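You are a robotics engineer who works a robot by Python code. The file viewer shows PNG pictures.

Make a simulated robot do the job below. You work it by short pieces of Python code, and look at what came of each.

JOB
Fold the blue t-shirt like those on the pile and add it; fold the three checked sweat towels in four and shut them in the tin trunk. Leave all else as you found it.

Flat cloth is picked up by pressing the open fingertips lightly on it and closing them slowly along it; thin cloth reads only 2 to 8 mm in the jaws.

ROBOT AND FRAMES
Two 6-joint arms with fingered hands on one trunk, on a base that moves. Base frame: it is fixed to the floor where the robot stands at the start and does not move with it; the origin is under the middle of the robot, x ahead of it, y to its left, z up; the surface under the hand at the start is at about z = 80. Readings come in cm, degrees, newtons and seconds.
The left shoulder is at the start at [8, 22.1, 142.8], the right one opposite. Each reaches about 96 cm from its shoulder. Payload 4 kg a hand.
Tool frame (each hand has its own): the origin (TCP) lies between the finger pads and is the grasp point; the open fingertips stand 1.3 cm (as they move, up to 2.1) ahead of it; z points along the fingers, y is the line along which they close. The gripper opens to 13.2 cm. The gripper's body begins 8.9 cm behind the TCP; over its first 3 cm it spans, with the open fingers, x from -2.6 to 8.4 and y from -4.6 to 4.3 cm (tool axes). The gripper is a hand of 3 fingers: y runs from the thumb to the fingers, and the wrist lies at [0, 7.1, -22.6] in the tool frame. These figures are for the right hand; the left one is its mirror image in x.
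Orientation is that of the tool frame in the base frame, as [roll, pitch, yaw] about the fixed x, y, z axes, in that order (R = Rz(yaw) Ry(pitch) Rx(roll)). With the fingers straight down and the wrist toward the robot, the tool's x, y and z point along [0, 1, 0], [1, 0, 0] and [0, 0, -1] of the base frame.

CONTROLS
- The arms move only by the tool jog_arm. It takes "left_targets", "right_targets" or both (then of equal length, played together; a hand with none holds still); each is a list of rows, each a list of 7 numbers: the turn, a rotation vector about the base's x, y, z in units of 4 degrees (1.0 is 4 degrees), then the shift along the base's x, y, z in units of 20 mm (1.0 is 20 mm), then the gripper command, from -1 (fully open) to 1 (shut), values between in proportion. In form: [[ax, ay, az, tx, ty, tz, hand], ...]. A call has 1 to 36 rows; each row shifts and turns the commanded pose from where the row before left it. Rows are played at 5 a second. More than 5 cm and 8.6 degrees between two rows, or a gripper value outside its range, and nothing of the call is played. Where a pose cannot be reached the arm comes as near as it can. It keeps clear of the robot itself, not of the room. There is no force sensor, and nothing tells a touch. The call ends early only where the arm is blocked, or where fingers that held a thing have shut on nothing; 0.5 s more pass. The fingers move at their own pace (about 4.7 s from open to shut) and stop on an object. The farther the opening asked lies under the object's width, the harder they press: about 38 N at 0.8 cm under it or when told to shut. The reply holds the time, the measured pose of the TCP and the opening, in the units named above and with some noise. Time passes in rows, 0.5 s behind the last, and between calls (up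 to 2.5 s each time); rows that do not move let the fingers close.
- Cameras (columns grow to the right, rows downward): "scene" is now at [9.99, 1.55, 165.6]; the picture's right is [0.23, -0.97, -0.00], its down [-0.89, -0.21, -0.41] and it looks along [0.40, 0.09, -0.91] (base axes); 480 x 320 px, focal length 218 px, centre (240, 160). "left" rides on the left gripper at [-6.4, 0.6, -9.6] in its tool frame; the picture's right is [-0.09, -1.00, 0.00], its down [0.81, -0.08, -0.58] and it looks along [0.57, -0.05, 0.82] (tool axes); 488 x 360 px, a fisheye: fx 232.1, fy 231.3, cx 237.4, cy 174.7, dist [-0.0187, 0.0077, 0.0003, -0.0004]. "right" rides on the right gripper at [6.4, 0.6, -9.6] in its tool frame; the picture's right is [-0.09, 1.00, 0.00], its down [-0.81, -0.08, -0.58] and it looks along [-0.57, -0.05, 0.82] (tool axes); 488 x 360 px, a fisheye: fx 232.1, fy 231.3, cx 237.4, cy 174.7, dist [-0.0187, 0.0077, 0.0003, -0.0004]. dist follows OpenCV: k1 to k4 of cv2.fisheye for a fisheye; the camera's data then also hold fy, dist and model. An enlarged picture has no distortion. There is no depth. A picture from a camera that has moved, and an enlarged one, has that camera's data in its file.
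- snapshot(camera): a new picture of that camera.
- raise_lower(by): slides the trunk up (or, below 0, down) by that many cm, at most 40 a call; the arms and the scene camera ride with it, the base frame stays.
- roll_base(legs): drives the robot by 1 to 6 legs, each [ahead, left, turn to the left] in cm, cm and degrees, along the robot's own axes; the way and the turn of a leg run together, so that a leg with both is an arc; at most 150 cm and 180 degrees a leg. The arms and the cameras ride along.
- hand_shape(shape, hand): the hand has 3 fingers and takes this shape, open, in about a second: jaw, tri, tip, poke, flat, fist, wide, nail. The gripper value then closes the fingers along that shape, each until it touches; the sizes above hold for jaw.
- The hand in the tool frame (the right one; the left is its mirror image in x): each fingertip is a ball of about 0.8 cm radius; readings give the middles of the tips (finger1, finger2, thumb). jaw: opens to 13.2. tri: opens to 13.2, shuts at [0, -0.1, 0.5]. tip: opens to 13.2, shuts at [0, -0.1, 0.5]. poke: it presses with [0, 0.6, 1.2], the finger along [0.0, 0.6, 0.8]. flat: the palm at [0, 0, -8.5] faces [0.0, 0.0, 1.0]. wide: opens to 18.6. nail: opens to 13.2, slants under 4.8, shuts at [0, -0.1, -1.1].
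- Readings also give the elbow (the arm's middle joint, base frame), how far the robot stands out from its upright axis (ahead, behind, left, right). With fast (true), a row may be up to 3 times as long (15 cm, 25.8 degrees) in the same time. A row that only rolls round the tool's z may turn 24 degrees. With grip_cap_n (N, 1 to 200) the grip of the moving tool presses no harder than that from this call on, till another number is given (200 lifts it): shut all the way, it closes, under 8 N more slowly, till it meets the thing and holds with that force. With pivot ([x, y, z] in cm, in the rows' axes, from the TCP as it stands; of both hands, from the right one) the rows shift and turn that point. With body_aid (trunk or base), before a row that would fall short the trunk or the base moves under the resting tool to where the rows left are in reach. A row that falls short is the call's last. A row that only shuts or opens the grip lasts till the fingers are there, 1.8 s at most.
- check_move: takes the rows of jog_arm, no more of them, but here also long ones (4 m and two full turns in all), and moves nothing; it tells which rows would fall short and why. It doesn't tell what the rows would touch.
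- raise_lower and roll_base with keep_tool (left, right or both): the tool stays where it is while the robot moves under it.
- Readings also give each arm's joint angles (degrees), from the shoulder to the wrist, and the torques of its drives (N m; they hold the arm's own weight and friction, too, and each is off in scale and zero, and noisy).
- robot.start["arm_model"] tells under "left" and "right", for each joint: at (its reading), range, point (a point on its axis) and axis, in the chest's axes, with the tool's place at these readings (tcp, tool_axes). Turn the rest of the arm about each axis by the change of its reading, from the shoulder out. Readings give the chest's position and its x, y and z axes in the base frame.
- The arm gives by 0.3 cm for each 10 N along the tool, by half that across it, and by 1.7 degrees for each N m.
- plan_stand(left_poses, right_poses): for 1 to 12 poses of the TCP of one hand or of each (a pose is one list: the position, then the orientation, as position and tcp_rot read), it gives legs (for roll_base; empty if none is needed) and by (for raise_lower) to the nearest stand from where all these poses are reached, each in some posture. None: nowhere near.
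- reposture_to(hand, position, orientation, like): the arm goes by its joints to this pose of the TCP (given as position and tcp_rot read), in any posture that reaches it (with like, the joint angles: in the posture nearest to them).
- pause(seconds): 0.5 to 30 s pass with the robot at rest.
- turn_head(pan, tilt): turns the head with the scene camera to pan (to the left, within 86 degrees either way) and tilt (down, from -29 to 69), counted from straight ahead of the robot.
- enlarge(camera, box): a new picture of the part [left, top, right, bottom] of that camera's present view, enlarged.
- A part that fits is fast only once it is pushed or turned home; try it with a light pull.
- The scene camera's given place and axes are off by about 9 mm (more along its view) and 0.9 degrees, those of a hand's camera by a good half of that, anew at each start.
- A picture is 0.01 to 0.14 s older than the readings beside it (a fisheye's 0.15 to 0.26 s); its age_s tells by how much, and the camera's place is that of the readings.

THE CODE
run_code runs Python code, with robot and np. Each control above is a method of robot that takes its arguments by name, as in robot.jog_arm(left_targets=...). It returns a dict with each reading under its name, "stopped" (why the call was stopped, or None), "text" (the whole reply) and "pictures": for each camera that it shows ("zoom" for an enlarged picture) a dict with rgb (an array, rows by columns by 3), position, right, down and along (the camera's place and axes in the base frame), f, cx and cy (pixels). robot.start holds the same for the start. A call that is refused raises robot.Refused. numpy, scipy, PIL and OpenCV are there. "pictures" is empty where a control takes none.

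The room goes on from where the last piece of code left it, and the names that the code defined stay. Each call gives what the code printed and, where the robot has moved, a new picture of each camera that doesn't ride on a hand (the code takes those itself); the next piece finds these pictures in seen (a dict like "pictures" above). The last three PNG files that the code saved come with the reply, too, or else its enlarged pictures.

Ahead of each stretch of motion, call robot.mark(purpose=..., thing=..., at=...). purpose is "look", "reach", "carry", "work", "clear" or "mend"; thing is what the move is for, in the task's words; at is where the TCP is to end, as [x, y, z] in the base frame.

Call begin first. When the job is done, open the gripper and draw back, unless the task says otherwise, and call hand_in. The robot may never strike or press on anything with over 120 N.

Request:
begin()

```text
The code runs in /workdir/runs/start0.
time_s: 0.0
left_position: [72.8, 22.04, 92.38]
left_tcp_rot: [151.4, 0.0, 89.9]
left_gripper_width: 13.19
left_shape: jaw
left_fingertips: [[-1.23, 7.36, 0.53], [1.22, 7.44, 0.53], [-0.02, -7.48, 0.42]]
left_joint angles: [-0.1, 36.5, 0.0, 61.4, 0.0, -109.1, 0.0]
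left_joint torques: [-0.19, 27.81, -0.55, 7.26, 0.13, 0.02, -0.04]
left_elbow: [33.4, 22.1, 114.9]
right_position: [67.13, -12.32, 92.23]
right_tcp_rot: [-179.9, 0.0, 90.0]
right_gripper_width: 13.19
right_shape: jaw
right_fingertips: [[1.24, 7.43, 0.54], [-1.09, 7.48, 0.49], [-0.02, -7.52, 0.43]]
right_joint angles: [-8.4, 59.6, 0.0, 16.4, 6.0, -115.4, 9.1]
right_joint torques: [-1.21, 34.72, -0.99, 7.2, 0.22, -0.58, -0.24]
right_elbow: [41.9, -17.1, 127.0]
trunk travel left (down, up): [-68.0, 16.0]
robot x, y, heading: [0.11, -0.36, -0.1]
stands out: [81.0, 29.0, 29.0, 30.0]
chest position: [0.56, 0.04, 142.76]
chest axes: [[1.0, 0.0, -0.0039], [0.0, 1.0, -0.0003], [0.0039, 0.0003, 1.0]]
head pan, tilt: [13.3, 65.7]
at 0 s; pictures: scene
```

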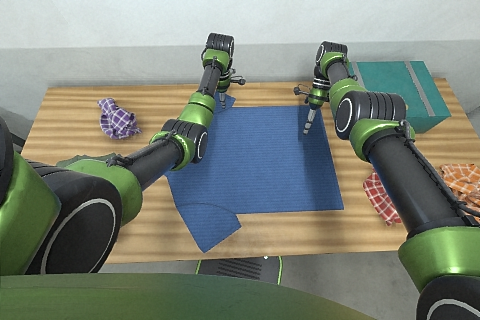

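```python
import numpy as np, json
from PIL import Image
print(robot.start.keys())
print({k:v for k,v in robot.start.items() if k not in ('pictures','text')})
p=robot.start['pictures']['scene']
print({k:v for k,v in p.items() if k!='rgb'})
def save(p,name,s=2):
    im=Image.fromarray(p['rgb']); im=im.resize((im.width*s,im.height*s),Image.LANCZOS); im.save(name)
save(p,'s.png',3)
for c in ('left','right'):
    r=robot.snapshot(camera=c)
    save(r['pictures'][c],c+'.png')
    print({k:v for k,v in r['pictures'][c].items() if k!='rgb'})
```

```text
dict_keys(['stopped', 'text', 'time_s', 'left_position', 'left_tcp_rot', 'left_gripper_width', 'left_shape', 'left_fingertips', 'left_joint angles', 'left_joint torques', 'left_elbow', 'right_position', 'right_tcp_rot', 'right_gripper_width', 'right_shape', 'right_fingertips', 'right_joint angles', 'right_joint torques', 'right_elbow', 'trunk travel left (down, up)', 'robot x, y, heading', 'stands out', 'chest position', 'chest axes', 'head pan, tilt', 'pictures', 'arm_model'])
{'stopped': None, 'time_s': 0.0, 'left_position': [72.8, 22.04, 92.38], 'left_tcp_rot': [151.4, 0.0, 89.9], 'left_gripper_width': 13.19, 'left_shape': 'jaw', 'left_fingertips': [[-1.23, 7.36, 0.53], [1.22, 7.44, 0.53], [-0.02, -7.48, 0.42]], 'left_joint angles': [-0.1, 36.5, 0.0, 61.4, 0.0, -109.1, 0.0], 'left_joint torques': [-0.19, 27.81, -0.55, 7.26, 0.13, 0.02, -0.04], 'left_elbow': [33.4, 22.1, 114.9], 'right_position': [67.13, -12.32, 92.23], 'right_tcp_rot': [-179.9, 0.0, 90.0], 'right_gripper_width': 13.19, 'right_shape': 'jaw', 'right_fingertips': [[1.24, 7.43, 0.54], [-1.09, 7.48, 0.49], [-0.02, -7.52, 0.43]], 'right_joint angles': [-8.4, 59.6, 0.0, 16.4, 6.0, -115.4, 9.1], 'right_joint torques': [-1.21, 34.72, -0.99, 7.2, 0.22, -0.58, -0.24],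 'right_elbow': [41.9, -17.1, 127.0], 'trunk travel left (down, up)': [-68.0, 16.0], 'robot x, y, heading': [0.11, -0.36, -0.1], 'stands out': [81.0, 29.0, 29.0, 30.0], 'chest position': [0.56, 0.04, 142.76], 'chest axes': [[1.0, 0.0, -0.0039], [0.0, 1.0, -0.0003], [0.0039, 0.0003, 1.0]], 'head pan, tilt': [13.3, 65.7], 'arm_model': {'left': {'at': [-0.06, 36.53, 0.0, 61.41, -0.01, -109.13, -0.02], 'range': [[-107.0, 107.0], [-66.0, 124.0], [0.0, 0.0], [2.0, 147.0], [-164.0, 164.0], [-115.0, 115.0], [-172.0, 172.0]], 'point': [[7.4, 22.04, 10.41], [7.44, 22.04, 0.05], [14.17, 22.04, -8.96], [32.92, 22.02, -27.73], [44.29, 22.01, -29.93], [67.31, 21.98, -26.63], [65.98, 21.99, -33.5]], 'axis': [[-0.0039, -0.0003, 1.0], [-0.0011, -1.0, -0.0003], [0.0, 0.0, 0.0], [-0.0011, -1.0, -0.0003], [-0.9899, 0.0011, -0.1419], [-0.0011, -1.0, -0.0004], [0.1905, -0.0006, 0.9817]], 'slides': [False, False, False, False, False, False, False], 'tcp': [72.07, 21.99, -49.79], 'tool_axes': [[0.0013, 1.0, 0.0003], [0.8744, -0.0013, 0.4851], [0.4851, -0.0003, -0.8744]]}, 'right': {'at': [-8.41, 59.56, 0.0, 16.41, 5.97, -115.43, 9.07], 'range': [[-107.0, 107.0], [-66.0, 124.0], [0.0, 0.0], [2.0, 147.0], [-164.0, 164.0], [-115.0, 115.0], [-172.0, 172.0]], 'point': [[7.4, -22.13, 10.4], [7.44, -22.13, 0.04], [17.06, -20.7, -5.62], [41.39, -17.11, -15.56], [51.0, -15.69, -21.85], [73.35, -12.39, -27.4], [68.88, -12.38, -32.79]], 'axis': [[0.0039, 0.0003, -1.0], [0.1463, -0.9892, 0.0003], [0.0, 0.0, 0.0], [0.1463, -0.9892, 0.0003], [0.9607, 0.142, -0.2386], [0.1209, -0.9875, -0.1008], [-0.6382, 0.0004, -0.7698]], 'slides': [False, False, False, False, False, False, False], 'tcp': [66.41, -12.38, -50.0], 'tool_axes': [[0.0004, 1.0, 0.0002], [1.0, -0.0004, 0.0059], [0.0059, 0.0002, -1.0]]}}}
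{'position': array([  9.99,   1.55, 165.6 ]), 'right': array([ 2.295e-01, -9.733e-01, -6.000e-04]), 'down': array([-0.8885, -0.2093, -0.4085]), 'along': array([ 0.3974,  0.0943, -0.9128]), 'f': 218.5, 'cx': 240.0, 'cy': 160.0, 'age_s': 0.091}
{'position': array([ 68.67,  15.68, 101.13]), 'right': array([-0.8745, -0.0929, -0.4761]), 'down': array([-0.3409,  0.8159,  0.467 ]), 'along': array([ 0.3451,  0.5707, -0.7452]), 'f': 232.1, 'cx': 237.4, 'cy': 174.7, 'fy': 231.3, 'dist': array([-0.0187,  0.0077,  0.0003, -0.0004]), 'model': 'fisheye', 'age_s': 0.204}
{'position': array([ 67.71,  -5.89, 101.94]), 'right': array([ 0.9957, -0.0929, -0.0014]), 'down': array([-0.0751, -0.8132,  0.5771]), 'along': array([-0.0547, -0.5744, -0.8168]), 'f': 232.1, 'cx': 237.4, 'cy': 174.7, 'fy': 231.3, 'dist': array([-0.0187,  0.0077,  0.0003, -0.0004]), 'model': 'fisheye', 'age_s': 0.19}
at 0 s; pictures: s.png, left.png, right.png
```

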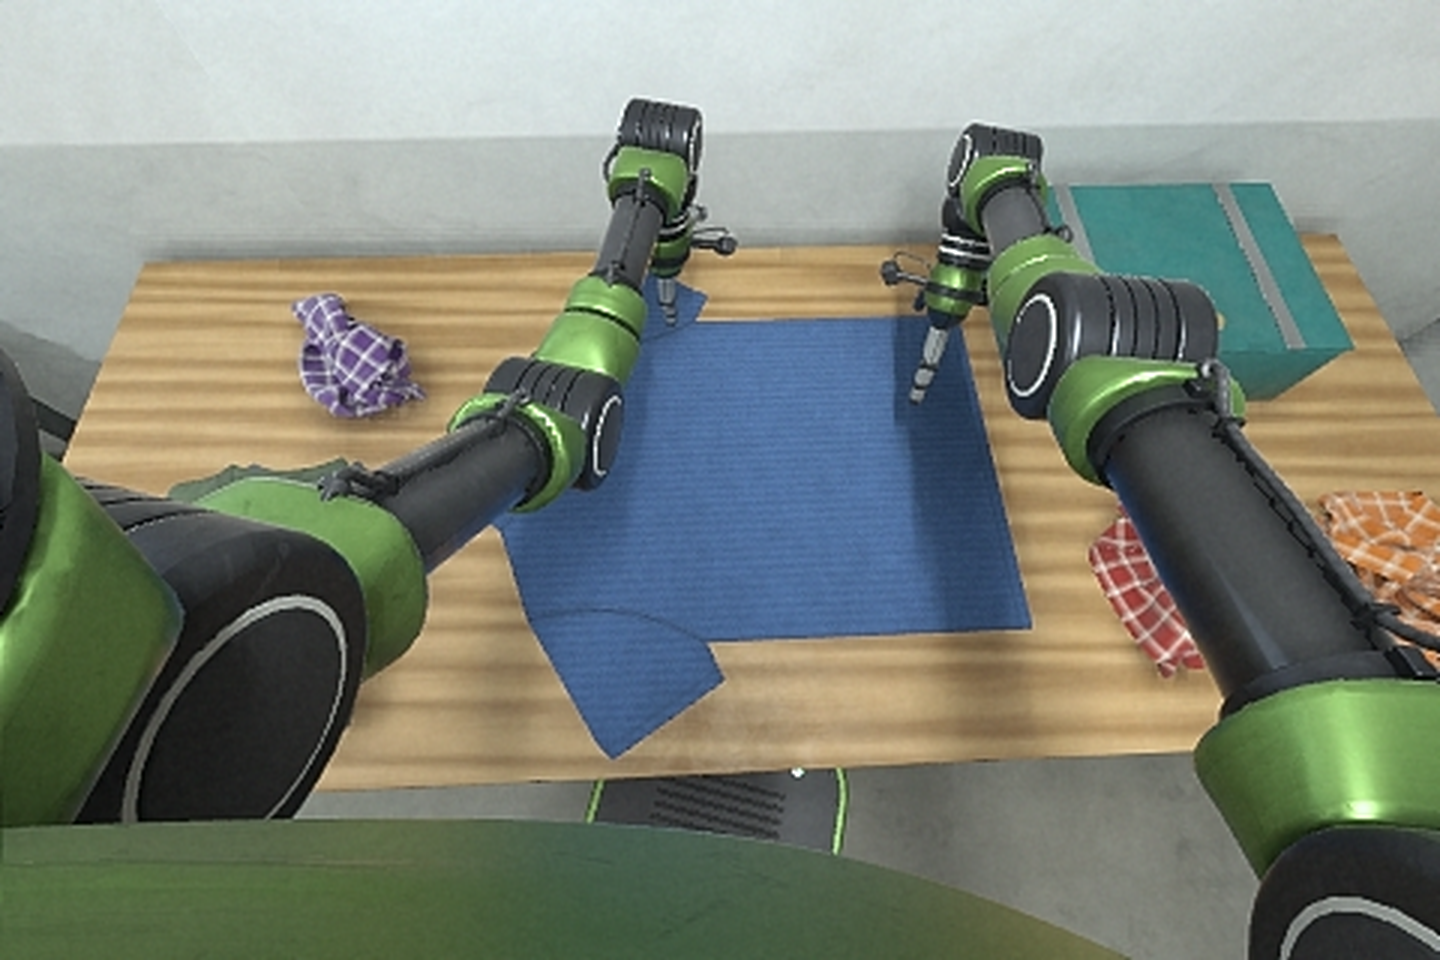

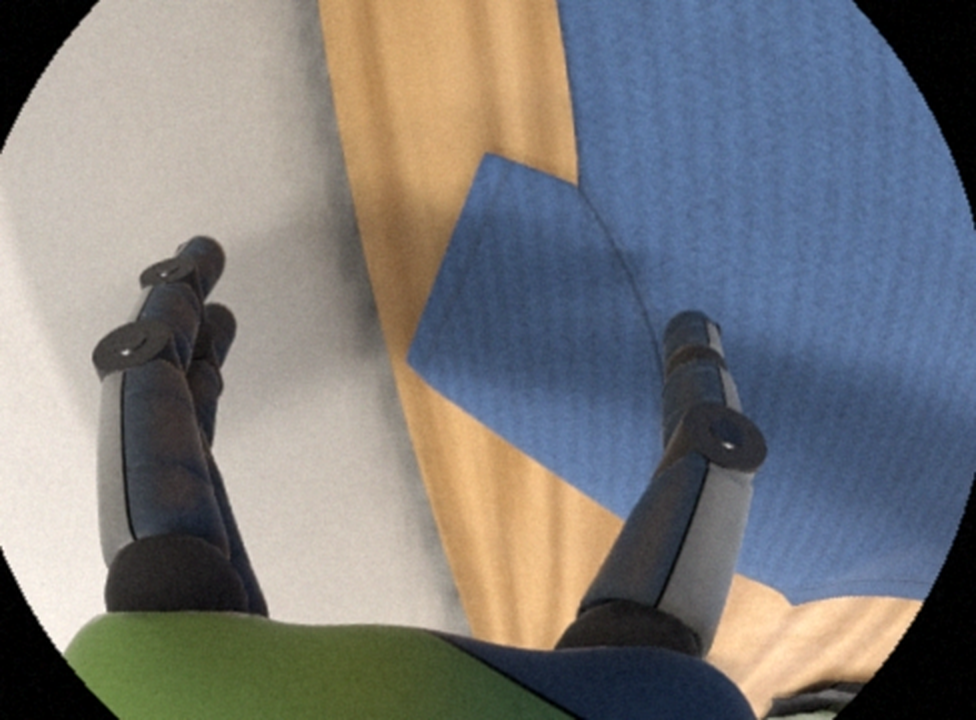

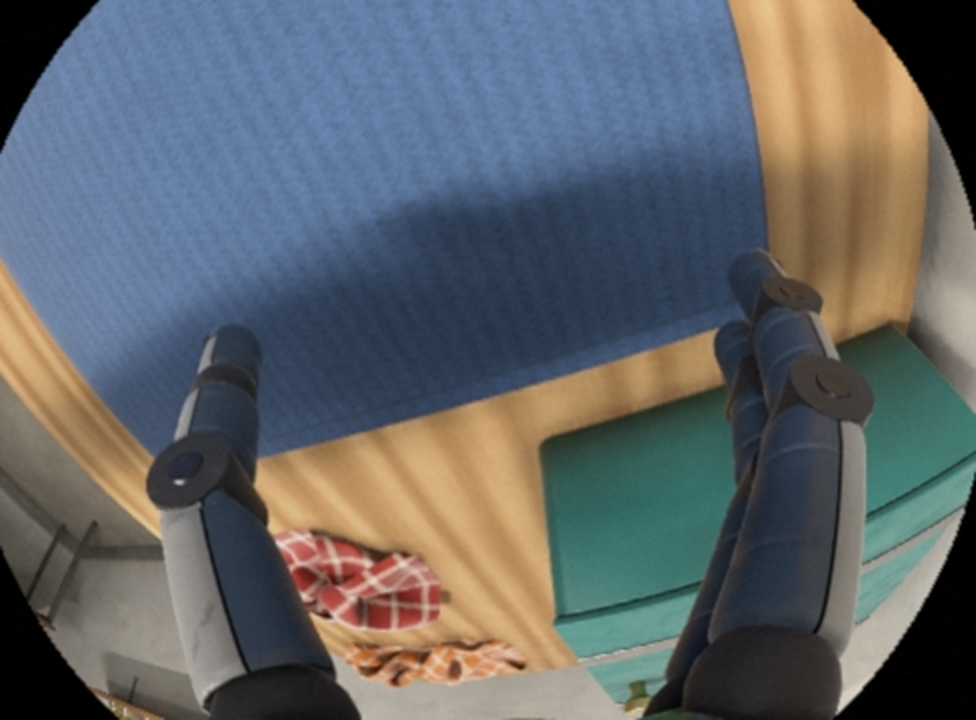

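```python
import cv2
from scipy.spatial.transform import Rotation as Rot
from PIL import ImageDraw
def proj(p,P):
    P=np.asarray(P,float); d=P-p['position']
    x=d@p['right']; y=d@p['down']; z=d@p['along']
    if p.get('model')=='fisheye':
        r=np.hypot(x,y); th=np.arctan2(r,z); k=p['dist']
        td=th*(1+k[0]*th**2+k[1]*th**4+k[2]*th**6+k[3]*th**8)
        s=td/np.maximum(r,1e-9)
        return np.stack([p['cx']+p['f']*x*s,p['cy']+p['fy']*y*s],-1)
    z=np.where(z>1e-3,z,1e-3)
    return np.stack([p['cx']+p['f']*x/z,p['cy']+p.get('fy',p['f'])*y/z],-1)
def ray(p,u,v):
    a=(u-p['cx'])/p['f']; b=(v-p['cy'])/p.get('fy',p['f'])
    if p.get('model')=='fisheye':
        td=np.hypot(a,b); th=td; k=p['dist']
        for _ in range(10): th=td/(1+k[0]*th**2+k[1]*th**4+k[2]*th**6+k[3]*th**8)
        s=np.sin(th)/max(td,1e-9); d=a*s*p['right']+b*s*p['down']+np.cos(th)*p['along']
    else: d=a*p['right']+b*p['down']+p['along']
    return d/np.linalg.norm(d)
def unp(p,u,v,z=80.):
    d=ray(p,u,v); return p['position']+d*(z-p['position'][2])/d[2]
def ortho(p,name,x0=0,x1=110,y0=-90,y1=110,z=80.,s=7,grid=10,pts=None):
    W=int((y1-y0)*s);H=int((x1-x0)*s)
    yy,xx=np.meshgrid(y1-(np.arange(W)+.5)/s,x1-(np.arange(H)+.5)/s)
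    uv=proj(p,np.stack([xx,yy,np.full_like(xx,z)],-1)).astype(np.float32)
    im=cv2.remap(p['rgb'],uv[...,0],uv[...,1],cv2.INTER_CUBIC)
    raw=im.copy()
    im=Image.fromarray(im); d=ImageDraw.Draw(im,'RGBA')
    if grid:
        for x in np.arange(np.ceil(x0/grid)*grid,x1,grid):
            d.line([(0,(x1-x)*s),(W,(x1-x)*s)],fill=(255,255,255,70)); d.text((2,(x1-x)*s),'%g'%x,fill=(255,255,0,255))
        for y in np.arange(np.ceil(y0/grid)*grid,y1,grid):
            d.line([((y1-y)*s,0),((y1-y)*s,H)],fill=(255,255,255,70)); d.text(((y1-y)*s+2,2),'%g'%y,fill=(255,255,0,255))
    for q in (pts or []):
        cx=(y1-q[1])*s; cy=(x1-q[0])*s; d.ellipse([cx-3,cy-3,cx+3,cy+3],outline=(255,0,0,255))
    if name: im.save(name)
    return raw
p0=robot.start['pictures']['scene']
ortho(p0,'o.png')
for n,(u,v) in dict(tbl_fl=(143,263),tbl_fr=(1336,235),near1=(330,790),near2=(1190,752),hem_n=(1031,628),arm_n=(709,643),sl1=(724,680),sl2=(612,758),sh=(530,620),neck=(499,530),arm_f=(694,322),slf=(707,298)).items():
    print(n,unp(p0,u/3-.33,v/3-.33).round(1))
r=robot.enlarge(camera='scene',box=[40,130,160,210]); save(r['pictures']['zoom'],'z.png',1)
```

```text
tbl_fl [ 64.1 114.2  80. ]
tbl_fr [116.5 -81.8  80. ]
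near1 [-2.3 46.2 80. ]
near2 [ 25.4 -52.9  80. ]
hem_n [ 36.1 -33.6  80. ]
arm_n [24.6  6.6 80. ]
sl1 [20.6  3.7 80. ]
sl2 [ 8.7 14.8 80. ]
sh [22.2 30.1 80. ]
neck [33.  38.6 80. ]
arm_f [73.5 21.  80. ]
slf [78.6 20.1 80. ]
at 0 s; pictures: o.png, z.png
```

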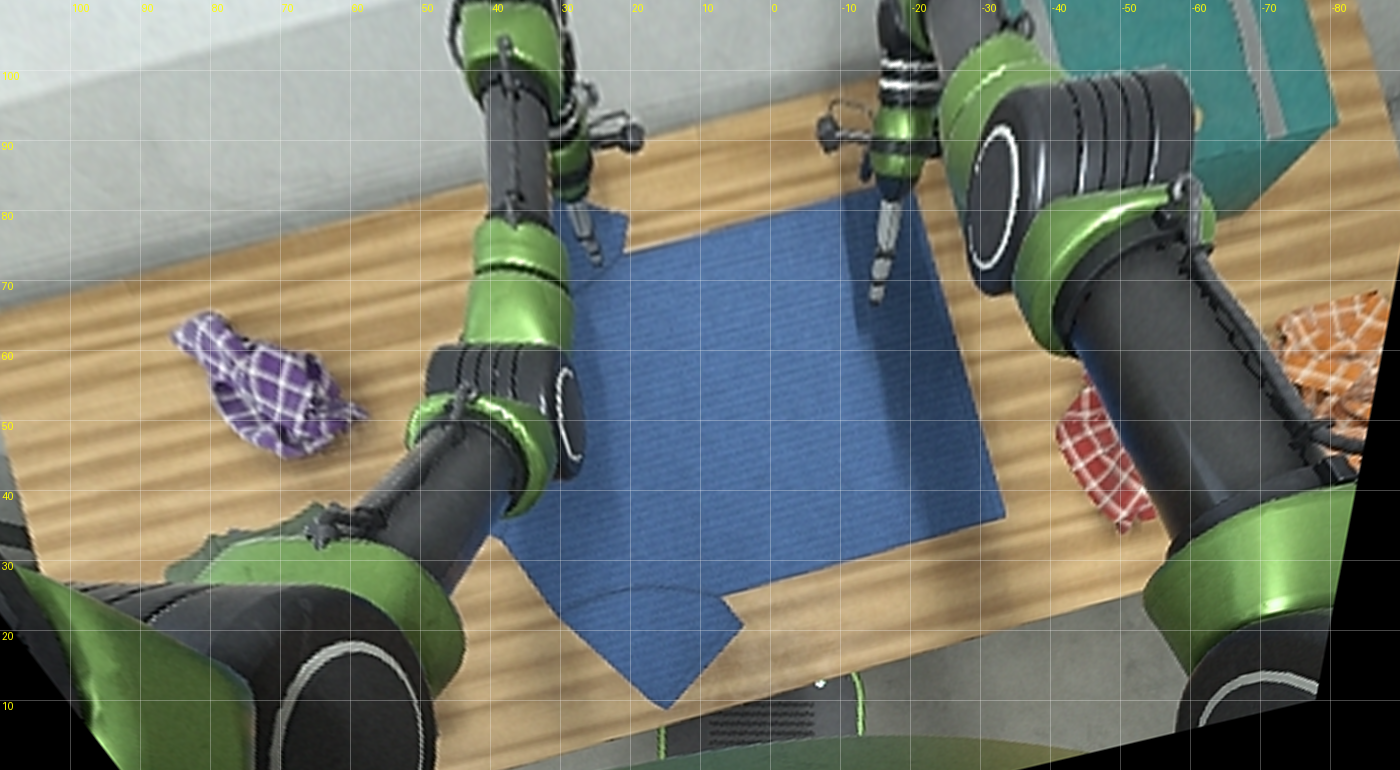

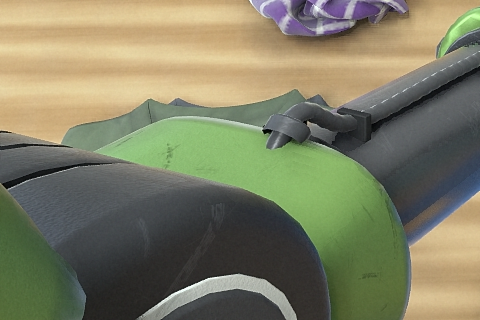

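```python
AM=robot.start['arm_model']
class Arm:
    def __init__(s,m):
        s.q0=np.radians(m['at']); s.lim=np.radians(m['range']); s.pt=np.array(m['point']); s.ax=np.array(m['axis'])
        s.idx=[0,1,3,4,5,6]
        for i in s.idx: s.ax[i]/=np.linalg.norm(s.ax[i])
        s.tcp=np.array(m['tcp']); U,_,V=np.linalg.svd(np.array(m['tool_axes']).T); s.R=U@V
    def fk(s,q,full=False):
        R=np.eye(3); t=np.zeros(3); P=[];A=[]
        for i in s.idx:
            a=s.ax[i]; th=q[i]-s.q0[i]
            P.append(R@s.pt[i]+t); A.append(R@a)
            K=np.array([[0,-a[2],a[1]],[a[2],0,-a[0]],[-a[1],a[0],0]])
            Ri=np.eye(3)+np.sin(th)*K+(1-np.cos(th))*K@K
            t=t+R@(s.pt[i]-Ri@s.pt[i]); R=R@Ri
        p=R@s.tcp+t; Rt=R@s.R
        if full: return p,Rt,np.array(P),np.array(A)
        return p,Rt
    def ik(s,p,R,q,it=60):
        q=np.array(q,float).copy()
        for k in range(it):
            pp,RR,P,A=s.fk(q,True)
            e=np.r_[p-pp,30*Rot.from_matrix(R@RR.T).as_rotvec()]
            if np.linalg.norm(e)<0.02: break
            J=np.vstack([np.cross(A,pp-P).T,30*A.T])
            dq=J.T@np.linalg.solve(J@J.T+1.0*np.eye(6),e)
            m=np.abs(dq).max()
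            if m>0.3: dq*=0.3/m
            q[s.idx]+=dq; q=np.clip(q,s.lim[:,0],s.lim[:,1])
        return q,np.linalg.norm(e)
ARM={h:Arm(AM[h]) for h in ('left','right')}
for h in ARM:
    p,R,P,A=ARM[h].fk(np.radians([0,0,0,0,0,0,0]),True); print(h,p.round(1),R.round(2),P.round(1),A.round(2),sep='\n')
r=robot.enlarge(camera='scene',box=[330,45,480,145]); save(r['pictures']['zoom'],'z.png',2)
r=robot.enlarge(camera='right',box=[250,240,400,360]); save(r['pictures']['zoom'],'z2.png',2)
r=robot.enlarge(camera='left',box=[330,270,470,360]); save(r['pictures']['zoom'],'z3.png',2)
print(r['text'])
```

```text
left
[ 16.9  22.1 -93.4]
[[-0.    0.76  0.65]
 [ 1.   -0.    0.  ]
 [ 0.    0.65 -0.76]]
[[  7.4  22.   10.4]
 [  7.4  22.    0.1]
 [ 11.4  22.1 -37.4]
 [  7.6  22.1 -48.4]
 [  7.7  22.1 -71.7]
 [  7.7  22.1 -78.6]]
[[-0. -0.  1.]
 [-0. -1. -0.]
 [-0. -1. -0.]
 [-0. -0.  1.]
 [ 0. -1. -0.]
 [-0. -0.  1.]]
right
[ 16.9 -22.1 -93.5]
[[ 0.    0.76  0.65]
 [ 1.   -0.    0.  ]
 [ 0.    0.65 -0.76]]
[[  7.4 -22.1  10.4]
 [  7.4 -22.1   0. ]
 [ 11.4 -22.1 -37.5]
 [  7.6 -22.1 -48.4]
 [  7.7 -22.1 -71.7]
 [  7.8 -22.1 -78.7]]
[[ 0.  0. -1.]
 [ 0. -1. -0.]
 [ 0. -1. -0.]
 [ 0.  0. -1.]
 [-0. -1. -0.]
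 [ 0.  0. -1.]]
1.24 times; it has an f, cx and cy of its own
at 0 s; pictures: z.png, z2.png, z3.png
```

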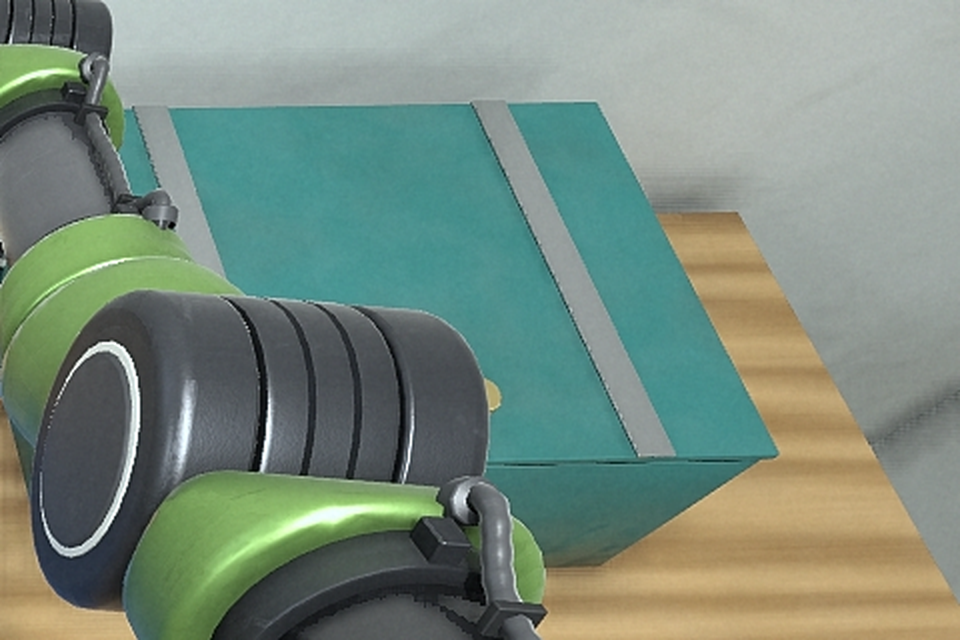

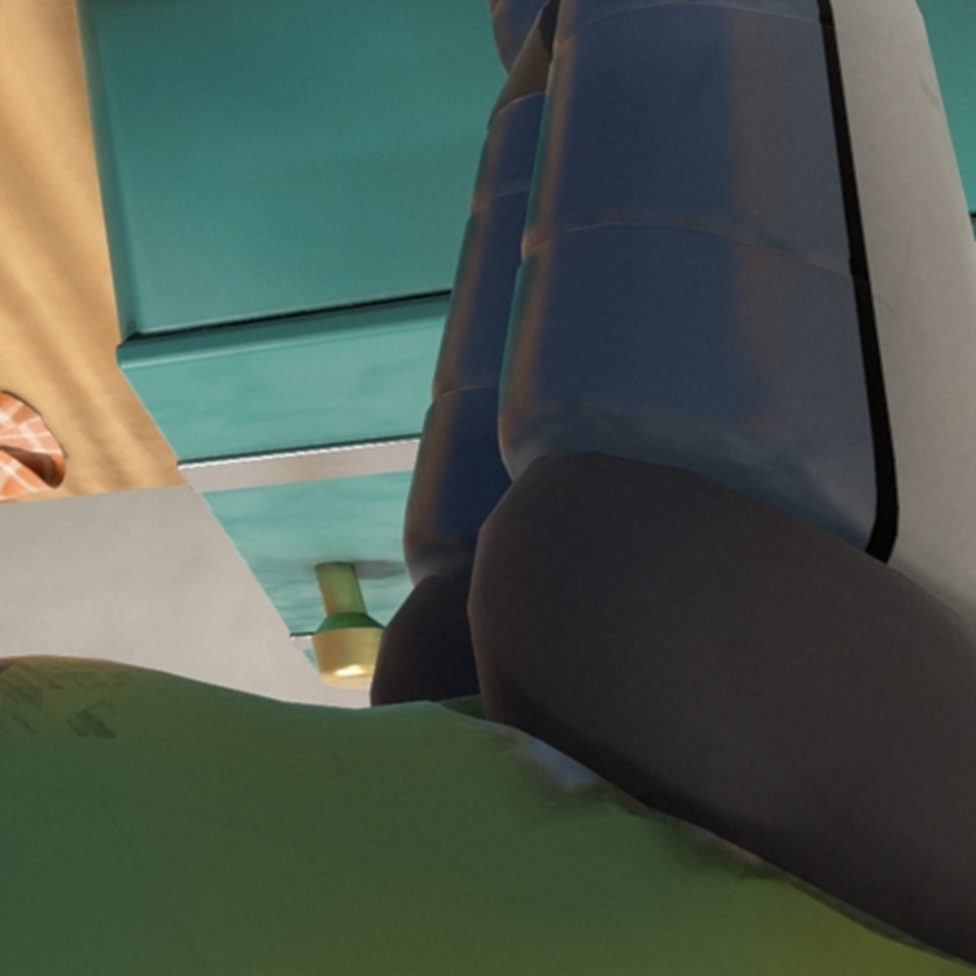

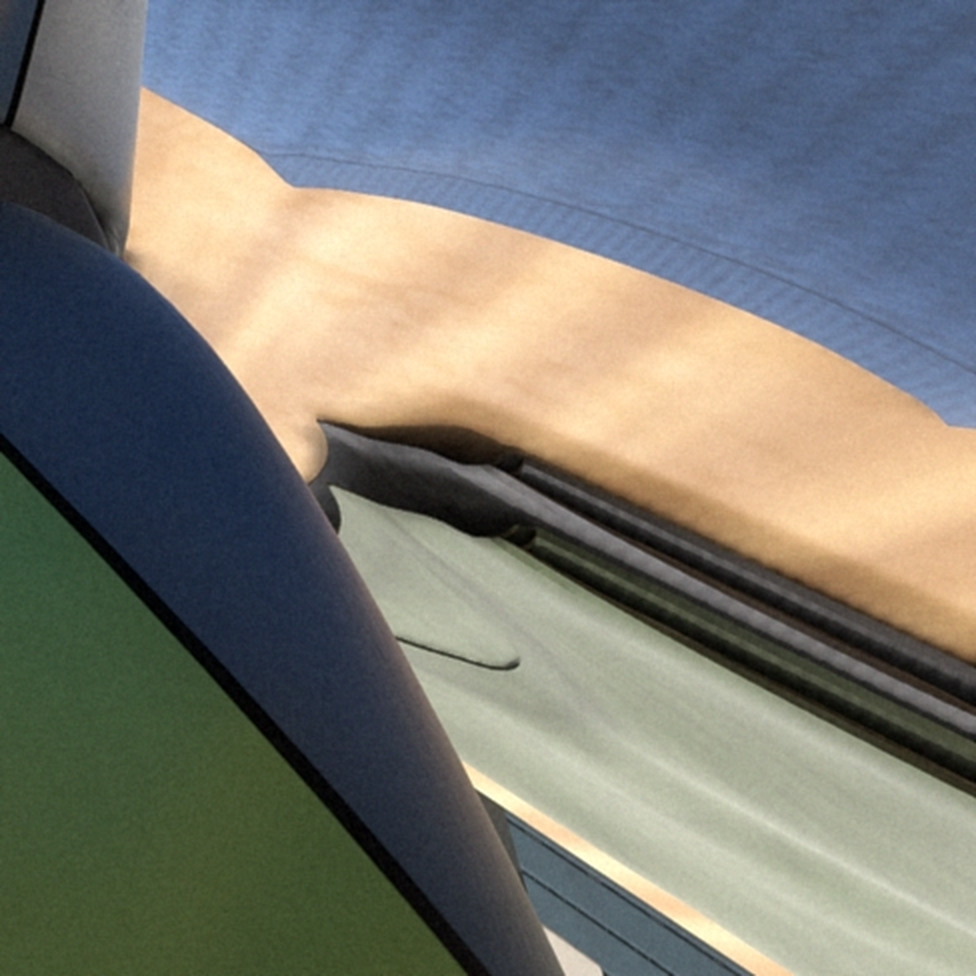

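```python
def Rdown(yaw,tilt=0,tdir=0):
    # yaw: direction of tool y (thumb->fingers) in the base frame; tilt: fingers lean toward tdir
    R=Rot.from_euler('xyz',[180,0,90+yaw],degrees=True)
    a=np.radians(tdir); ax=np.array([np.sin(a),-np.cos(a),0])
    return (Rot.from_rotvec(ax*np.radians(tilt))*R).as_matrix()
print(Rdown(0).round(2), Rdown(0,28.6,0).round(2))
def best_ik(h,p,R,seeds=None):
    A=ARM[h]; best=None
    for s in seeds or [[0,30,0,60,0,-100,0],[0,0,0,100,60,-60,-90],[0,0,0,100,-60,-60,90],[0,0,0,100,20,-40,-160],[0,0,0,100,-20,-40,160]]:
        q,e=A.ik(np.array(p,float),R,np.radians(s),40)
        if e<0.1: return np.degrees(q)
    return None
for dz in (0,-15):
  for yaw in (0,45,-45,90,-90,135,-135):
    out=''
    for x in range(10,100,5):
        q=best_ik('left',[x,25,81-142.8-dz],Rdown(yaw)); out+='%d '%x if q is not None else '.. '
    print(dz,yaw,out)
```

```text
[[ 0.  1.  0.]
 [ 1. -0. -0.]
 [ 0.  0. -1.]] [[ 0.    0.88  0.48]
 [ 1.   -0.    0.  ]
 [ 0.    0.48 -0.88]]
0 0 .. .. .. .. .. .. .. .. .. .. 60 .. .. .. .. .. .. .. 
0 45 .. .. .. .. .. .. .. .. .. .. 60 .. .. .. .. .. .. .. 
0 -45 10 .. .. .. .. .. .. .. .. 55 60 .. .. .. .. .. .. .. 
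0 90 .. 15 20 25 30 35 40 45 50 55 60 65 .. .. .. .. .. .. 
0 -90 10 15 20 25 30 35 40 45 50 55 60 65 .. .. .. .. .. .. 
0 135 .. 15 20 25 30 35 40 45 50 55 60 65 70 .. .. .. .. .. 
0 -135 10 15 20 25 30 35 40 45 50 55 60 65 70 .. .. .. .. .. 
-15 0 .. .. .. .. .. .. .. .. .. .. .. .. .. .. .. .. .. .. 
-15 45 .. .. .. .. .. .. .. .. .. .. .. .. .. .. .. .. .. .. 
-15 -45 .. .. .. .. .. .. .. .. .. .. .. .. 70 .. .. .. .. .. 
-15 90 .. .. .. .. .. .. .. .. .. 55 60 65 70 .. .. .. .. .. 
-15 -90 .. .. .. .. .. .. .. .. 50 55 60 65 70 75 .. .. .. .. 
-15 135 .. .. .. 25 30 35 40 45 50 55 60 65 70 75 .. .. .. .. 
-15 -135 .. .. .. .. 30 35 40 45 50 55 60 65 70 75 80 .. .. ..
at 0 s; pictures: none, as the robot has not moved
```

```python
from scipy.spatial.transform import Slerp
S={}; CMD={}
def rpy2R(r): return Rot.from_euler('xyz',r,degrees=True).as_matrix()
def upd(r,sync=False):
    for k,v in r.items():
        if k not in('pictures','text'): S[k]=v
    if sync:
        for h in ('left','right'):
            g=CMD[h][2] if h in CMD else -1.
            CMD[h]=[np.array(S[h+'_position'],float),rpy2R(S[h+'_tcp_rot']),g]
upd(robot.start,True)
def G(w): return float(np.clip(1-w/6.6,-1,1))
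def state():
    for h in('left','right'):
        print(h,S[h+'_position'],S[h+'_tcp_rot'],'w',S[h+'_gripper_width'],'q',S[h+'_joint angles'],'cmd-meas',(CMD[h][0]-np.array(S[h+'_position'])).round(2))
    print('base',S['robot x, y, heading'],'chest',S['chest position'],'t',S['time_s'],'stopped',S['stopped'])
def build(L=None,R=None,v=4.0,w=7.5,ns=None):
    # L,R: lists of waypoints (pos,Rot,grip); None entries keep the former value
    hs={h:x for h,x in(('left',L),('right',R)) if x is not None}
    n=len(next(iter(hs.values()))); cur={h:list(CMD[h]) for h in hs}; path={h:[] for h in hs}
    for i in range(n):
        tg={}; N=1
        for h in hs:
            wp=hs[h][i] or (None,None,None)
            tg[h]=[cur[h][j] if wp[j] is None else (np.array(wp[j],float) if j<2 else wp[j]) for j in range(3)]
            vv=v[i] if np.ndim(v) else v
            N=max(N,int(np.ceil(np.linalg.norm(tg[h][0]-cur[h][0])/vv-1e-6)),int(np.ceil(np.degrees(Rot.from_matrix(tg[h][1]@cur[h][1].T).magnitude())/w-1e-6)))
        if ns is not None and ns[i]: N=max(N,ns[i])
        for h in hs:
            rv=Rot.from_matrix(tg[h][1]@cur[h][1].T).as_rotvec()
            for k in range(1,N+1):
                t=k/N; path[h].append([cur[h][0]+(tg[h][0]-cur[h][0])*t,Rot.from_rotvec(rv*t).as_matrix()@cur[h][1],cur[h][2]+(tg[h][2]-cur[h][2])*t])
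            cur[h]=tg[h]
    return path
def rows_of(path):
    out={}
    for h,P in path.items():
        c=CMD[h]; rows=[]
        for q in P:
            rows.append([float(a) for a in np.r_[np.degrees(Rot.from_matrix(q[1]@c[1].T).as_rotvec())/4,(q[0]-c[0])/2,np.clip(q[2],-1,1)]]); c=q
        out[h+'_targets']=rows
    return out
def chest():
    return np.array(S['chest position'],float),np.array(S['chest axes'],float).T
def simpath(path,verbose=True,ch=None,q0=None):
    c,Rc=ch or chest(); ok=True; res={}
    for h,P in path.items():
        q=np.radians(q0[h] if q0 else S[h+'_joint angles']); Q=[];E=[]
        for p,R,g in P:
            q,e=ARM[h].ik(Rc.T@(p-c),Rc.T@R,q); Q.append(np.degrees(q));E.append(e)
        Q=np.array(Q);E=np.array(E); res[h]=Q
        step=np.abs(np.diff(Q,axis=0)).max() if len(Q)>1 else 0
        if verbose: print(h,'rows',len(P),'maxerr %.2f'%E.max(),'bad',np.where(E>0.3)[0].tolist(),'qmin',Q.min(0).round(),'qmax',Q.max(0).round(),'end',Q[-1].round(),'step %.0f'%step)
        ok&=E.max()<0.3
    return ok,res
def play(path,**kw):
    n=len(next(iter(path.values()))); r=None
    k=int(np.ceil(n/36)); sz=int(np.ceil(n/k))
    for i in range(0,n,sz):
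        sub={h:P[i:i+sz] for h,P in path.items()}
        r=robot.jog_arm(**rows_of(sub),**kw); upd(r)
        for h in sub: CMD[h]=list(sub[h][-1])
        bad=[h for h in sub if np.linalg.norm(CMD[h][0]-np.array(S[h+'_position']))>1.5]
        if r['stopped'] or bad:
            print('STOPPED',r['stopped'],bad,r['text'][:600]); upd(r,True); return False
    return True
def move(L=None,R=None,v=4.0,w=7.5,ns=None,force=False,**kw):
    path=build(L,R,v,w,ns); ok,_=simpath(path,False)
    if not ok and not force:
        simpath(path); raise RuntimeError('path not reachable')
    return play(path,**kw)
def snap(c,name=None,s=2):
    r=robot.snapshot(camera=c); p=r['pictures'][c]
    if name: save(p,name,s)
    return p
def zoom(c,box,name=None,s=2):
    p=robot.enlarge(camera=c,box=[int(b) for b in box])['pictures']['zoom']
    if name: save(p,name,s)
    return p
path=build(L=[([55,33,106],Rdown(15,28,15),G(10)),([36,46,108],Rdown(40,22,15),G(7))])
simpath(path)
print(robot.check_move(**rows_of(path))['text'])
```

```text
left rows 13 maxerr 43.84 bad [1, 2, 3, 4, 5, 6, 7, 8, 9, 10, 11, 12] qmin [   1.   17.    0.   70.    0. -115.    1.] qmax [  66.   33.    0.  143.   72. -115.   43.] end [  66.   21.    0.  138.   72. -115.   43.] step 19
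left hand would fall short: row 2, 3, 4, 5, 6, 7, 8, 9, 10, 11, 12, 13 (row 2: joint 5 at its end (1 is at the shoulder); short by 3.5 cm and 2.0 degrees; no clear posture reaches the last pose from here; it does with the base -30.0 cm ahead and 0.0 to the left and the trunk moved by 15.0; with body_aid the robot looks for a place from which the rows are in reach)
left fingertips at the last pose, as now bent (base frame): [[42.0, 49.8, 110.4], [40.5, 51.6, 110.0], [30.7, 41.4, 105.2]]
at 0 s; pictures: scene
```

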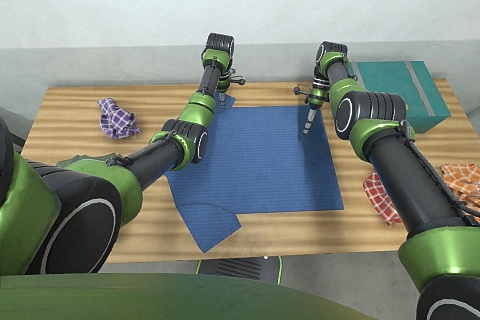

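```python
def Rax(a,th): return Rot.from_rotvec(np.array(a,float)*th).as_matrix()
WT={}
for h in ARM:
    p,R,P,A=ARM[h].fk(np.zeros(7),True); WT[h]=dict(w=R.T@(P[4]-p),R0=R,sh=P[1],u=P[2]-P[1],f=P[4]-P[2],sg=1 if h=='left' else -1)
print(WT['left'])
def aik(h,p,R):
    # chest frame; returns list of (q deg, margin deg)
    m=WT[h]; W=p+R@m['w']-m['sh']; out=[]
    l1=np.hypot(m['u'][0],m['u'][2]); l2=np.hypot(m['f'][0],m['f'][2]); a1=np.arctan2(m['u'][0],-m['u'][2]); a2=np.arctan2(m['f'][0],-m['f'][2])
    D=np.linalg.norm(W); c=(D*D-l1*l1-l2*l2)/(2*l1*l2)
    if abs(c)>1: return out
    e=np.arccos(c); lim=np.degrees(ARM[h].lim)
    for sr in(1,-1):
        yaw=np.arctan2(sr*W[1],sr*W[0]); r=sr*np.hypot(W[0],W[1])
        if abs(yaw)>np.radians(107): continue
        t1=np.arctan2(r,-W[2])-np.arctan2(l2*np.sin(e),l1+l2*np.cos(e)); q2=t1-a1; q4=e-a2+a1
        M=(Rax([0,0,1],yaw)@Rax([0,-1,0],q2+q4)).T@R@m['R0'].T
        b=np.arccos(np.clip(M[2,2],-1,1))
        for s in(1,-1):
            al=np.arctan2(s*M[1,2],s*M[0,2]); ga=np.arctan2(s*M[2,1],-s*M[2,0])
            q=np.degrees([m['sg']*yaw,q2,0,q4,m['sg']*al,-s*b,m['sg']*ga])
            mg=np.minimum(q-lim[:,0],lim[:,1]-q); mg[2]=99; mg[3]=min(q[3]-14,lim[3,1]-q[3])
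            out.append((q,mg.min()))
    return out
c,Rc=chest()
for h in ARM: print([(q.round(1),round(m,1)) for q,m in aik(h,Rc.T@(CMD[h][0]-c),Rc.T@CMD[h][1])],S[h+'_joint angles'])
def marg(h,p,R,dz=0):
    s=[x for x in aik(h,np.array(p,float)-[0.3,0,142.8+dz],R) if x[0][5]<0]
    return max([m for q,m in s]) if s else -99
xs=list(range(15,100,5))
for z in (81,95,110):
  print('z',z,' '*14,' '.join('%3d'%x for x in xs))
  for dz in (16,0,-12):
    for yaw,tilt in((90,0),(90,20),(90,40),(-90,0),(-90,20),(-90,40),(135,0),(0,40)):
        print('dz%3d yaw%4d tilt%3d'%(dz,yaw,tilt),' '.join(('%3d'%m if m>0 else '  .') for m in [marg('left',[x,25,z],Rdown(yaw,tilt),dz) for x in xs]))
```

```text
{'w': array([-8.40554402e-03,  7.07314477e+00, -2.25613362e+01]), 'R0': array([[-1.71413395e-04,  7.63675852e-01,  6.45599848e-01],
       [ 9.99999953e-01, -3.22379815e-05,  3.03644364e-04],
       [ 2.52698704e-04,  6.45599870e-01, -7.63675811e-01]]), 'sh': array([ 7.44000325, 22.03999958,  0.05000001]), 'u': array([ 3.93848402e+00,  1.05796907e-02, -3.74892976e+01]), 'f': array([-3.66103365e+00,  8.47632448e-03, -3.42122851e+01]), 'sg': 1}
[(array([-0.000e+00,  3.740e+01,  0.000e+00,  5.940e+01, -0.000e+00,
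       -1.082e+02, -1.000e-01]), np.float64(6.8)), (array([ -0. ,  37.4,   0. ,  59.4, 180. , 108.2, 179.9]), np.float64(-16.0))] [-0.1, 36.5, 0.0, 61.4, 0.0, -109.1, 0.0]
[] [-8.4, 59.6, 0.0, 16.4, 6.0, -115.4, 9.1]
z 81                 15  20  25  30  35  40  45  50  55  60  65  70  75  80  85  90  95
dz 16 yaw  90 tilt  0  21  25  28  29  31  33  36  23   .   .   .   .   .   .   .   .   .
dz 16 yaw  90 tilt 20  14  25  32  38  41  44  46  41  27   .   .   .   .   .   .   .   .
dz 16 yaw  90 tilt 40   .  20  25  37  45  50  47  39  28   1   .   .   .   .   .   .   .
dz 16 yaw -90 tilt  0  31  37  37  38  38  39  41  27   .   .   .   .   .   .   .   .   .
dz 16 yaw -90 tilt 20  19  30  35  41  47  52  52  43  30   .   .   .   .   .   .   .   .
dz 16 yaw -90 tilt 40  21   5  33  37  43  49  50  42  31  13   .   .   .   .   .   .   .
dz 16 yaw 135 tilt  0  31  34  39  45  51  58  51  40  25   .   .   .   .   .   .   .   .
dz 16 yaw   0 tilt 40  19  27  32  38  44  51  50  48  37  20   .   .   .   .   .   .   .
dz  0 yaw  90 tilt  0   0   4   7   8   9  11  12  15  18  22  24   .   .   .   .   .   .
dz  0 yaw  90 tilt 20   .   5  14  19  22  24  26  28  30  32  36  33   .   .   .   .   .
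dz  0 yaw  90 tilt 40   .   .   7  21  31  36  40  42  44  46  49  45  27   .   .   .   .
dz  0 yaw -90 tilt  0  16  18  18  17  17  17  18  19  22  25  28   .   .   .   .   .   .
dz  0 yaw -90 tilt 20   2  17  23  28  32  34  34  34  35  37  40  36   .   .   .   .   .
dz  0 yaw -90 tilt 40   1   5  18  23  29  36  43  48  52  53  54  47  30   .   .   .   .
dz  0 yaw 135 tilt  0  16  23  25  29  33  39  41  42  44  47  46  26   .   .   .   .   .
dz  0 yaw   0 tilt 40   2  13  20  26  28  25  23  22  22  24  27  32  20   .   .   .   .
dz-12 yaw  90 tilt  0   .   .   .   .   .   .   .   0   3   6  11  18   .   .   .   .   .
dz-12 yaw  90 tilt 20   .   .   0   5   8  10  12  13  15  18  21  25  30  14   .   .   .
dz-12 yaw  90 tilt 40   .   .   .  10  15  19  23  29  32  34  36  39  42  41  13   .   .
dz-12 yaw -90 tilt  0   1   3   3   2   2   2   3   5   7  10  14  20   .   .   .   .   .
dz-12 yaw -90 tilt 20   .   2   4   8  12  18  19  19  21  22  25  28  33  20   .   .   .
dz-12 yaw -90 tilt 40   .   .   9  10  13  17  21  27  34  40  41  43  46  43  19   .   .
dz-12 yaw 135 tilt  0   1   2   5   9  14  20  24  26  28  31  34  39  34   .   .   .   .
dz-12 yaw   0 tilt 40   .   0   2   5   7   4   2   2   2   4   7  11  16  25   .   .   .
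z 95                 15  20  25  30  35  40  45  50  55  60  65  70  75  80  85  90  95
dz 16 yaw  90 tilt  0   2   7   9  11  12  13  15  17  21  25  15   .   .   .   .   .   .
dz 16 yaw  90 tilt 20   .   7  16  22  25  27  28  30  32  35  39  26   .   .   .   .   .
dz 16 yaw  90 tilt 40   .   1   9  23  32  38  41  44  46  48  51  39  17   .   .   .   .
dz 16 yaw -90 tilt  0  18  20  20  20  20  20  21  22  24  28  20   .   .   .   .   .   .
dz 16 yaw -90 tilt 20   4  18  24  31  36  36  36  37  38  40  43  29   .   .   .   .   .
dz 16 yaw -90 tilt 40   3   7  19  24  31  37  45  52  54  55  55  42  22   .   .   .   .
dz 16 yaw 135 tilt  0  18  24  29  32  37  42  44  45  47  50  41  17   .   .   .   .   .
dz 16 yaw   0 tilt 40   4  15  21  28  31  28  26  25  26  27  30  36   8   .   .   .   .
dz  0 yaw  90 tilt  0   .   .   .   .   .   .   .   .   1   4   9  15   .   .   .   .   .
dz  0 yaw  90 tilt 20   .   .   .   3   6   7   9  11  13  16  19  23  28  21   .   .   .
dz  0 yaw  90 tilt 40   .   .   .   9  12  15  20  26  29  31  34  36  40  44  22   .   .
dz  0 yaw -90 tilt  0   .   0   0   .   .   0   1   2   5   8  12  17   5   .   .   .   .
dz  0 yaw -90 tilt 20   .   .   1   4   9  15  16  17  18  20  23  26  31  26   .   .   .
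dz  0 yaw -90 tilt 40   .   .   5   7   9  13  18  24  31  37  39  41  44  47  26   .   .
dz  0 yaw 135 tilt  0   .   .   2   6  12  18  22  23  25  28  32  37  38   .   .   .   .
dz  0 yaw   0 tilt 40   .   .   .   2   4   0   .   .   .   1   4   8  13  21   .   .   .
dz-12 yaw  90 tilt  0   .   .   .   .   .   .   .   .   .   .   .   2  10   .   .   .   .
dz-12 yaw  90 tilt 20   .   .   .   .   .   .   .   .   0   3   6  10  15  22   8   .   .
dz-12 yaw  90 tilt 40   .   .   .   .   .   .   5  12  16  18  21  24  28  32  38  18   .
dz-12 yaw -90 tilt  0   .   .   .   .   .   .   .   .   .   .   .   5  12   .   .   .   .
dz-12 yaw -90 tilt 20   .   .   .   .   .   .   0   2   4   6  10  13  18  24  16   .   .
dz-12 yaw -90 tilt 40   .   .   .   .   .   .   3  10  18  23  25  28  31  35  40  23   .
dz-12 yaw 135 tilt  0   .   .   .   .   .   1   3   6   9  13  17  22  29  31   .   .   .
dz-12 yaw   0 tilt 40   .   .   .   .   .   .   .   .   .   .   .   .   .   3  14   .   .
z 110                 15  20  25  30  35  40  45  50  55  60  65  70  75  80  85  90  95
dz 16 yaw  90 tilt  0   .   .   .   .   .   .   .   .   2   5  10  16   .   .   .   .   .
dz 16 yaw  90 tilt 20   .   .   .   4   7   9  10  12  14  17  20  24  29  18   .   .   .
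dz 16 yaw  90 tilt 40   .   .   .   9  13  17  22  28  30  32  35  37  41  43  18   .   .
dz 16 yaw -90 tilt  0   .   2   1   1   0   1   2   3   6   9  13  19   .   .   .   .   .
dz 16 yaw -90 tilt 20   .   0   2   6  11  16  17  18  19  21  24  27  32  23   .   .   .
dz 16 yaw -90 tilt 40   .   .   7   8  11  15  20  26  33  38  40  42  45  45  23   .   .
dz 16 yaw 135 tilt  0   .   1   3   8  13  19  23  24  27  29  33  38  36   .   .   .   .
dz 16 yaw   0 tilt 40   .   .   0   4   6   2   1   0   1   3   5   9  15  23   .   .   .
dz  0 yaw  90 tilt  0   .   .   .   .   .   .   .   .   .   .   .   .   7   .   .   .   .
dz  0 yaw  90 tilt 20   .   .   .   .   .   .   .   .   .   0   3   8  13  19  15   .   .
dz  0 yaw  90 tilt 40   .   .   .   .   .   .   2   9  12  15  18  21  25  29  35  24   .
dz  0 yaw -90 tilt  0   .   .   .   .   .   .   .   .   .   .   .   2   9   .   .   .   .
dz  0 yaw -90 tilt 20   .   .   .   .   .   .   .   .   0   3   6  10  15  21  21   .   .
dz  0 yaw -90 tilt 40   .   .   .   .   .   .   0   7  15  19  22  25  28  32  38  28   .
dz  0 yaw 135 tilt  0   .   .   .   .   .   .   .   2   5   9  14  19  25  34   .   .   .
dz  0 yaw   0 tilt 40   .   .   .   .   .   .   .   .   .   .   .   .   .   0  10   .   .
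dz-12 yaw  90 tilt  0   .   .   .   .   .   .   .   .   .   .   .   .   .   .   .   .   .
dz-12 yaw  90 tilt 20   .   .   .   .   .   .   .   .   .   .   .   .   3  10  19   .   .
dz-12 yaw  90 tilt 40   .   .   .   .   .   .   .   .   .   3   6  10  14  19  25  33   .
dz-12 yaw -90 tilt  0   .   .   .   .   .   .   .   .   .   .   .   .   0   .   .   .   .
dz-12 yaw -90 tilt 20   .   .   .   .   .   .   .   .   .   .   .   0   6  12  21   .   .
dz-12 yaw -90 tilt 40   .   .   .   .   .   .   .   .   2   5   9  13  17  22  27  35   .
dz-12 yaw 135 tilt  0   .   .   .   .   .   .   .   .   .   .   2   8  15  24   .   .   .
dz-12 yaw   0 tilt 40   .   .   .   .   .   .   .   .   .   .   .   .   .   .   .   .   .
at 0 s; pictures: none, as the robot has not moved
```

```python
import time; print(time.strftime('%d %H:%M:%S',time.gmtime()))
TA=15.2
RT=Rax([0,0,1],np.radians(TA))
def TP(w,u,z): return RT@np.array([w,u,z],float)
def toT(p): return RT.T@np.asarray(p,float)
def TR(yaw,tilt=0,tdir=0): return Rdown(yaw+TA,tilt,tdir+TA)
def orthoT(p,name,w0=0,w1=100,u0=-100,u1=100,z=80.,s=7,grid=10,pts=None):
    q=dict(p)
    for k in('position','right','down','along'): q[k]=RT.T@np.asarray(p[k])
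    return ortho(q,name,w0,w1,u0,u1,z,s,grid,pts)
def unT(p,u,v,z=80.): return toT(unp(p,u,v,z))
def lift(by,**kw):
    r=robot.raise_lower(by=by,**kw); upd(r,True); return r
def roll(legs,**kw):
    r=robot.roll_base(legs=legs,**kw); upd(r,True)
    if r['stopped']: print('ROLL',r['stopped'])
    return r
def goto(w,u,hd=0,**kw):
    x,y,h=S['robot x, y, heading']; d=TP(w,u,0)[:2]-[x,y]; dh=TA+hd-h
    l=Rax([0,0,1],-np.radians(h+dh/2))@np.r_[d,0]
    if abs(dh)>1e-3: l=l*(np.radians(dh)/2)/np.sin(np.radians(dh)/2)
    r=roll([[float(l[0]),float(l[1]),float(dh)]],**kw)
    print('base T',toT(np.r_[S['robot x, y, heading'][:2],0]).round(1),round(S['robot x, y, heading'][2]-TA,1)); return r
def head(pan,tilt):
    r=robot.turn_head(pan=pan,tilt=tilt); upd(r); return r['pictures'].get('scene')
robot.mark(purpose='reach',thing='blue t-shirt',at=TP(26,20,90).tolist())
lift(10)
goto(0,-6)
p=head(0,62)
state()
save(p,'s.png',3); orthoT(p,'o.png')
```

```text
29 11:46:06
base T [ 0.  -5.3  0. ] 0.4
left [65.79, 35.24, 102.36] [151.5, 0.0, 105.4] w 13.19 q [-0.1, 36.5, 0.0, 61.6, 0.0, -109.3, 0.0] cmd-meas [-0.05  0.13 -0.03]
right [69.5, 0.66, 102.18] [-179.8, 0.0, 105.4] w 13.19 q [-8.5, 60.1, 0.0, 15.5, 6.0, -115.1, 9.1] cmd-meas [-0.03  0.14  0.02]
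base [1.42, -5.11, 15.6] chest [2.06, -5.2, 152.67] t 4.5 stopped None
Traceback (most recent call last):
  File "code7", line 31, in <module>
    save(p,'s.png',3); orthoT(p,'o.png')
    ~~~~^^^^^^^^^^^^^
  File "code1", line 8, in save
    im=Image.fromarray(p['rgb']); im=im.resize((im.width*s,im.height*s),Image.LANCZOS); im.save(name)
                       ~^^^^^^^
TypeError: 'NoneType' object is not subscriptable
at 5 s; pictures: scene
```

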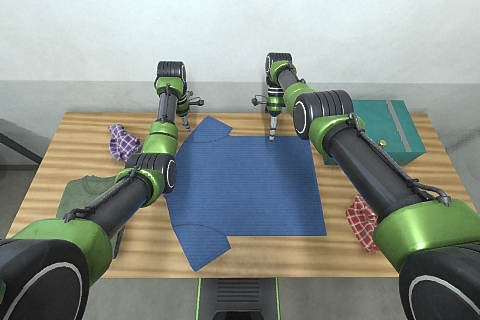

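```python
def head(pan,tilt):
    r=robot.turn_head(pan=pan,tilt=tilt); upd(r); return snap('scene')
p=snap('scene'); p1=p
print({k:v for k,v in p.items() if k!='rgb'})
orthoT(p,'o.png',u0=-115,u1=105,s=6.5)
z=zoom('scene',[35,165,155,275],'z.png',2)
z2=zoom('scene',[150,100,345,280],'z2.png',2)
```

```text
{'position': array([ 11.82,  -2.48, 175.95]), 'right': array([ 2.677e-01, -9.635e-01,  3.000e-04]), 'down': array([-0.8521, -0.2369, -0.4668]), 'along': array([ 0.4498,  0.1247, -0.8844]), 'f': 218.5, 'cx': 240.0, 'cy': 160.0, 'age_s': 0.084}
at 5 s; pictures: o.png, z.png, z2.png
```

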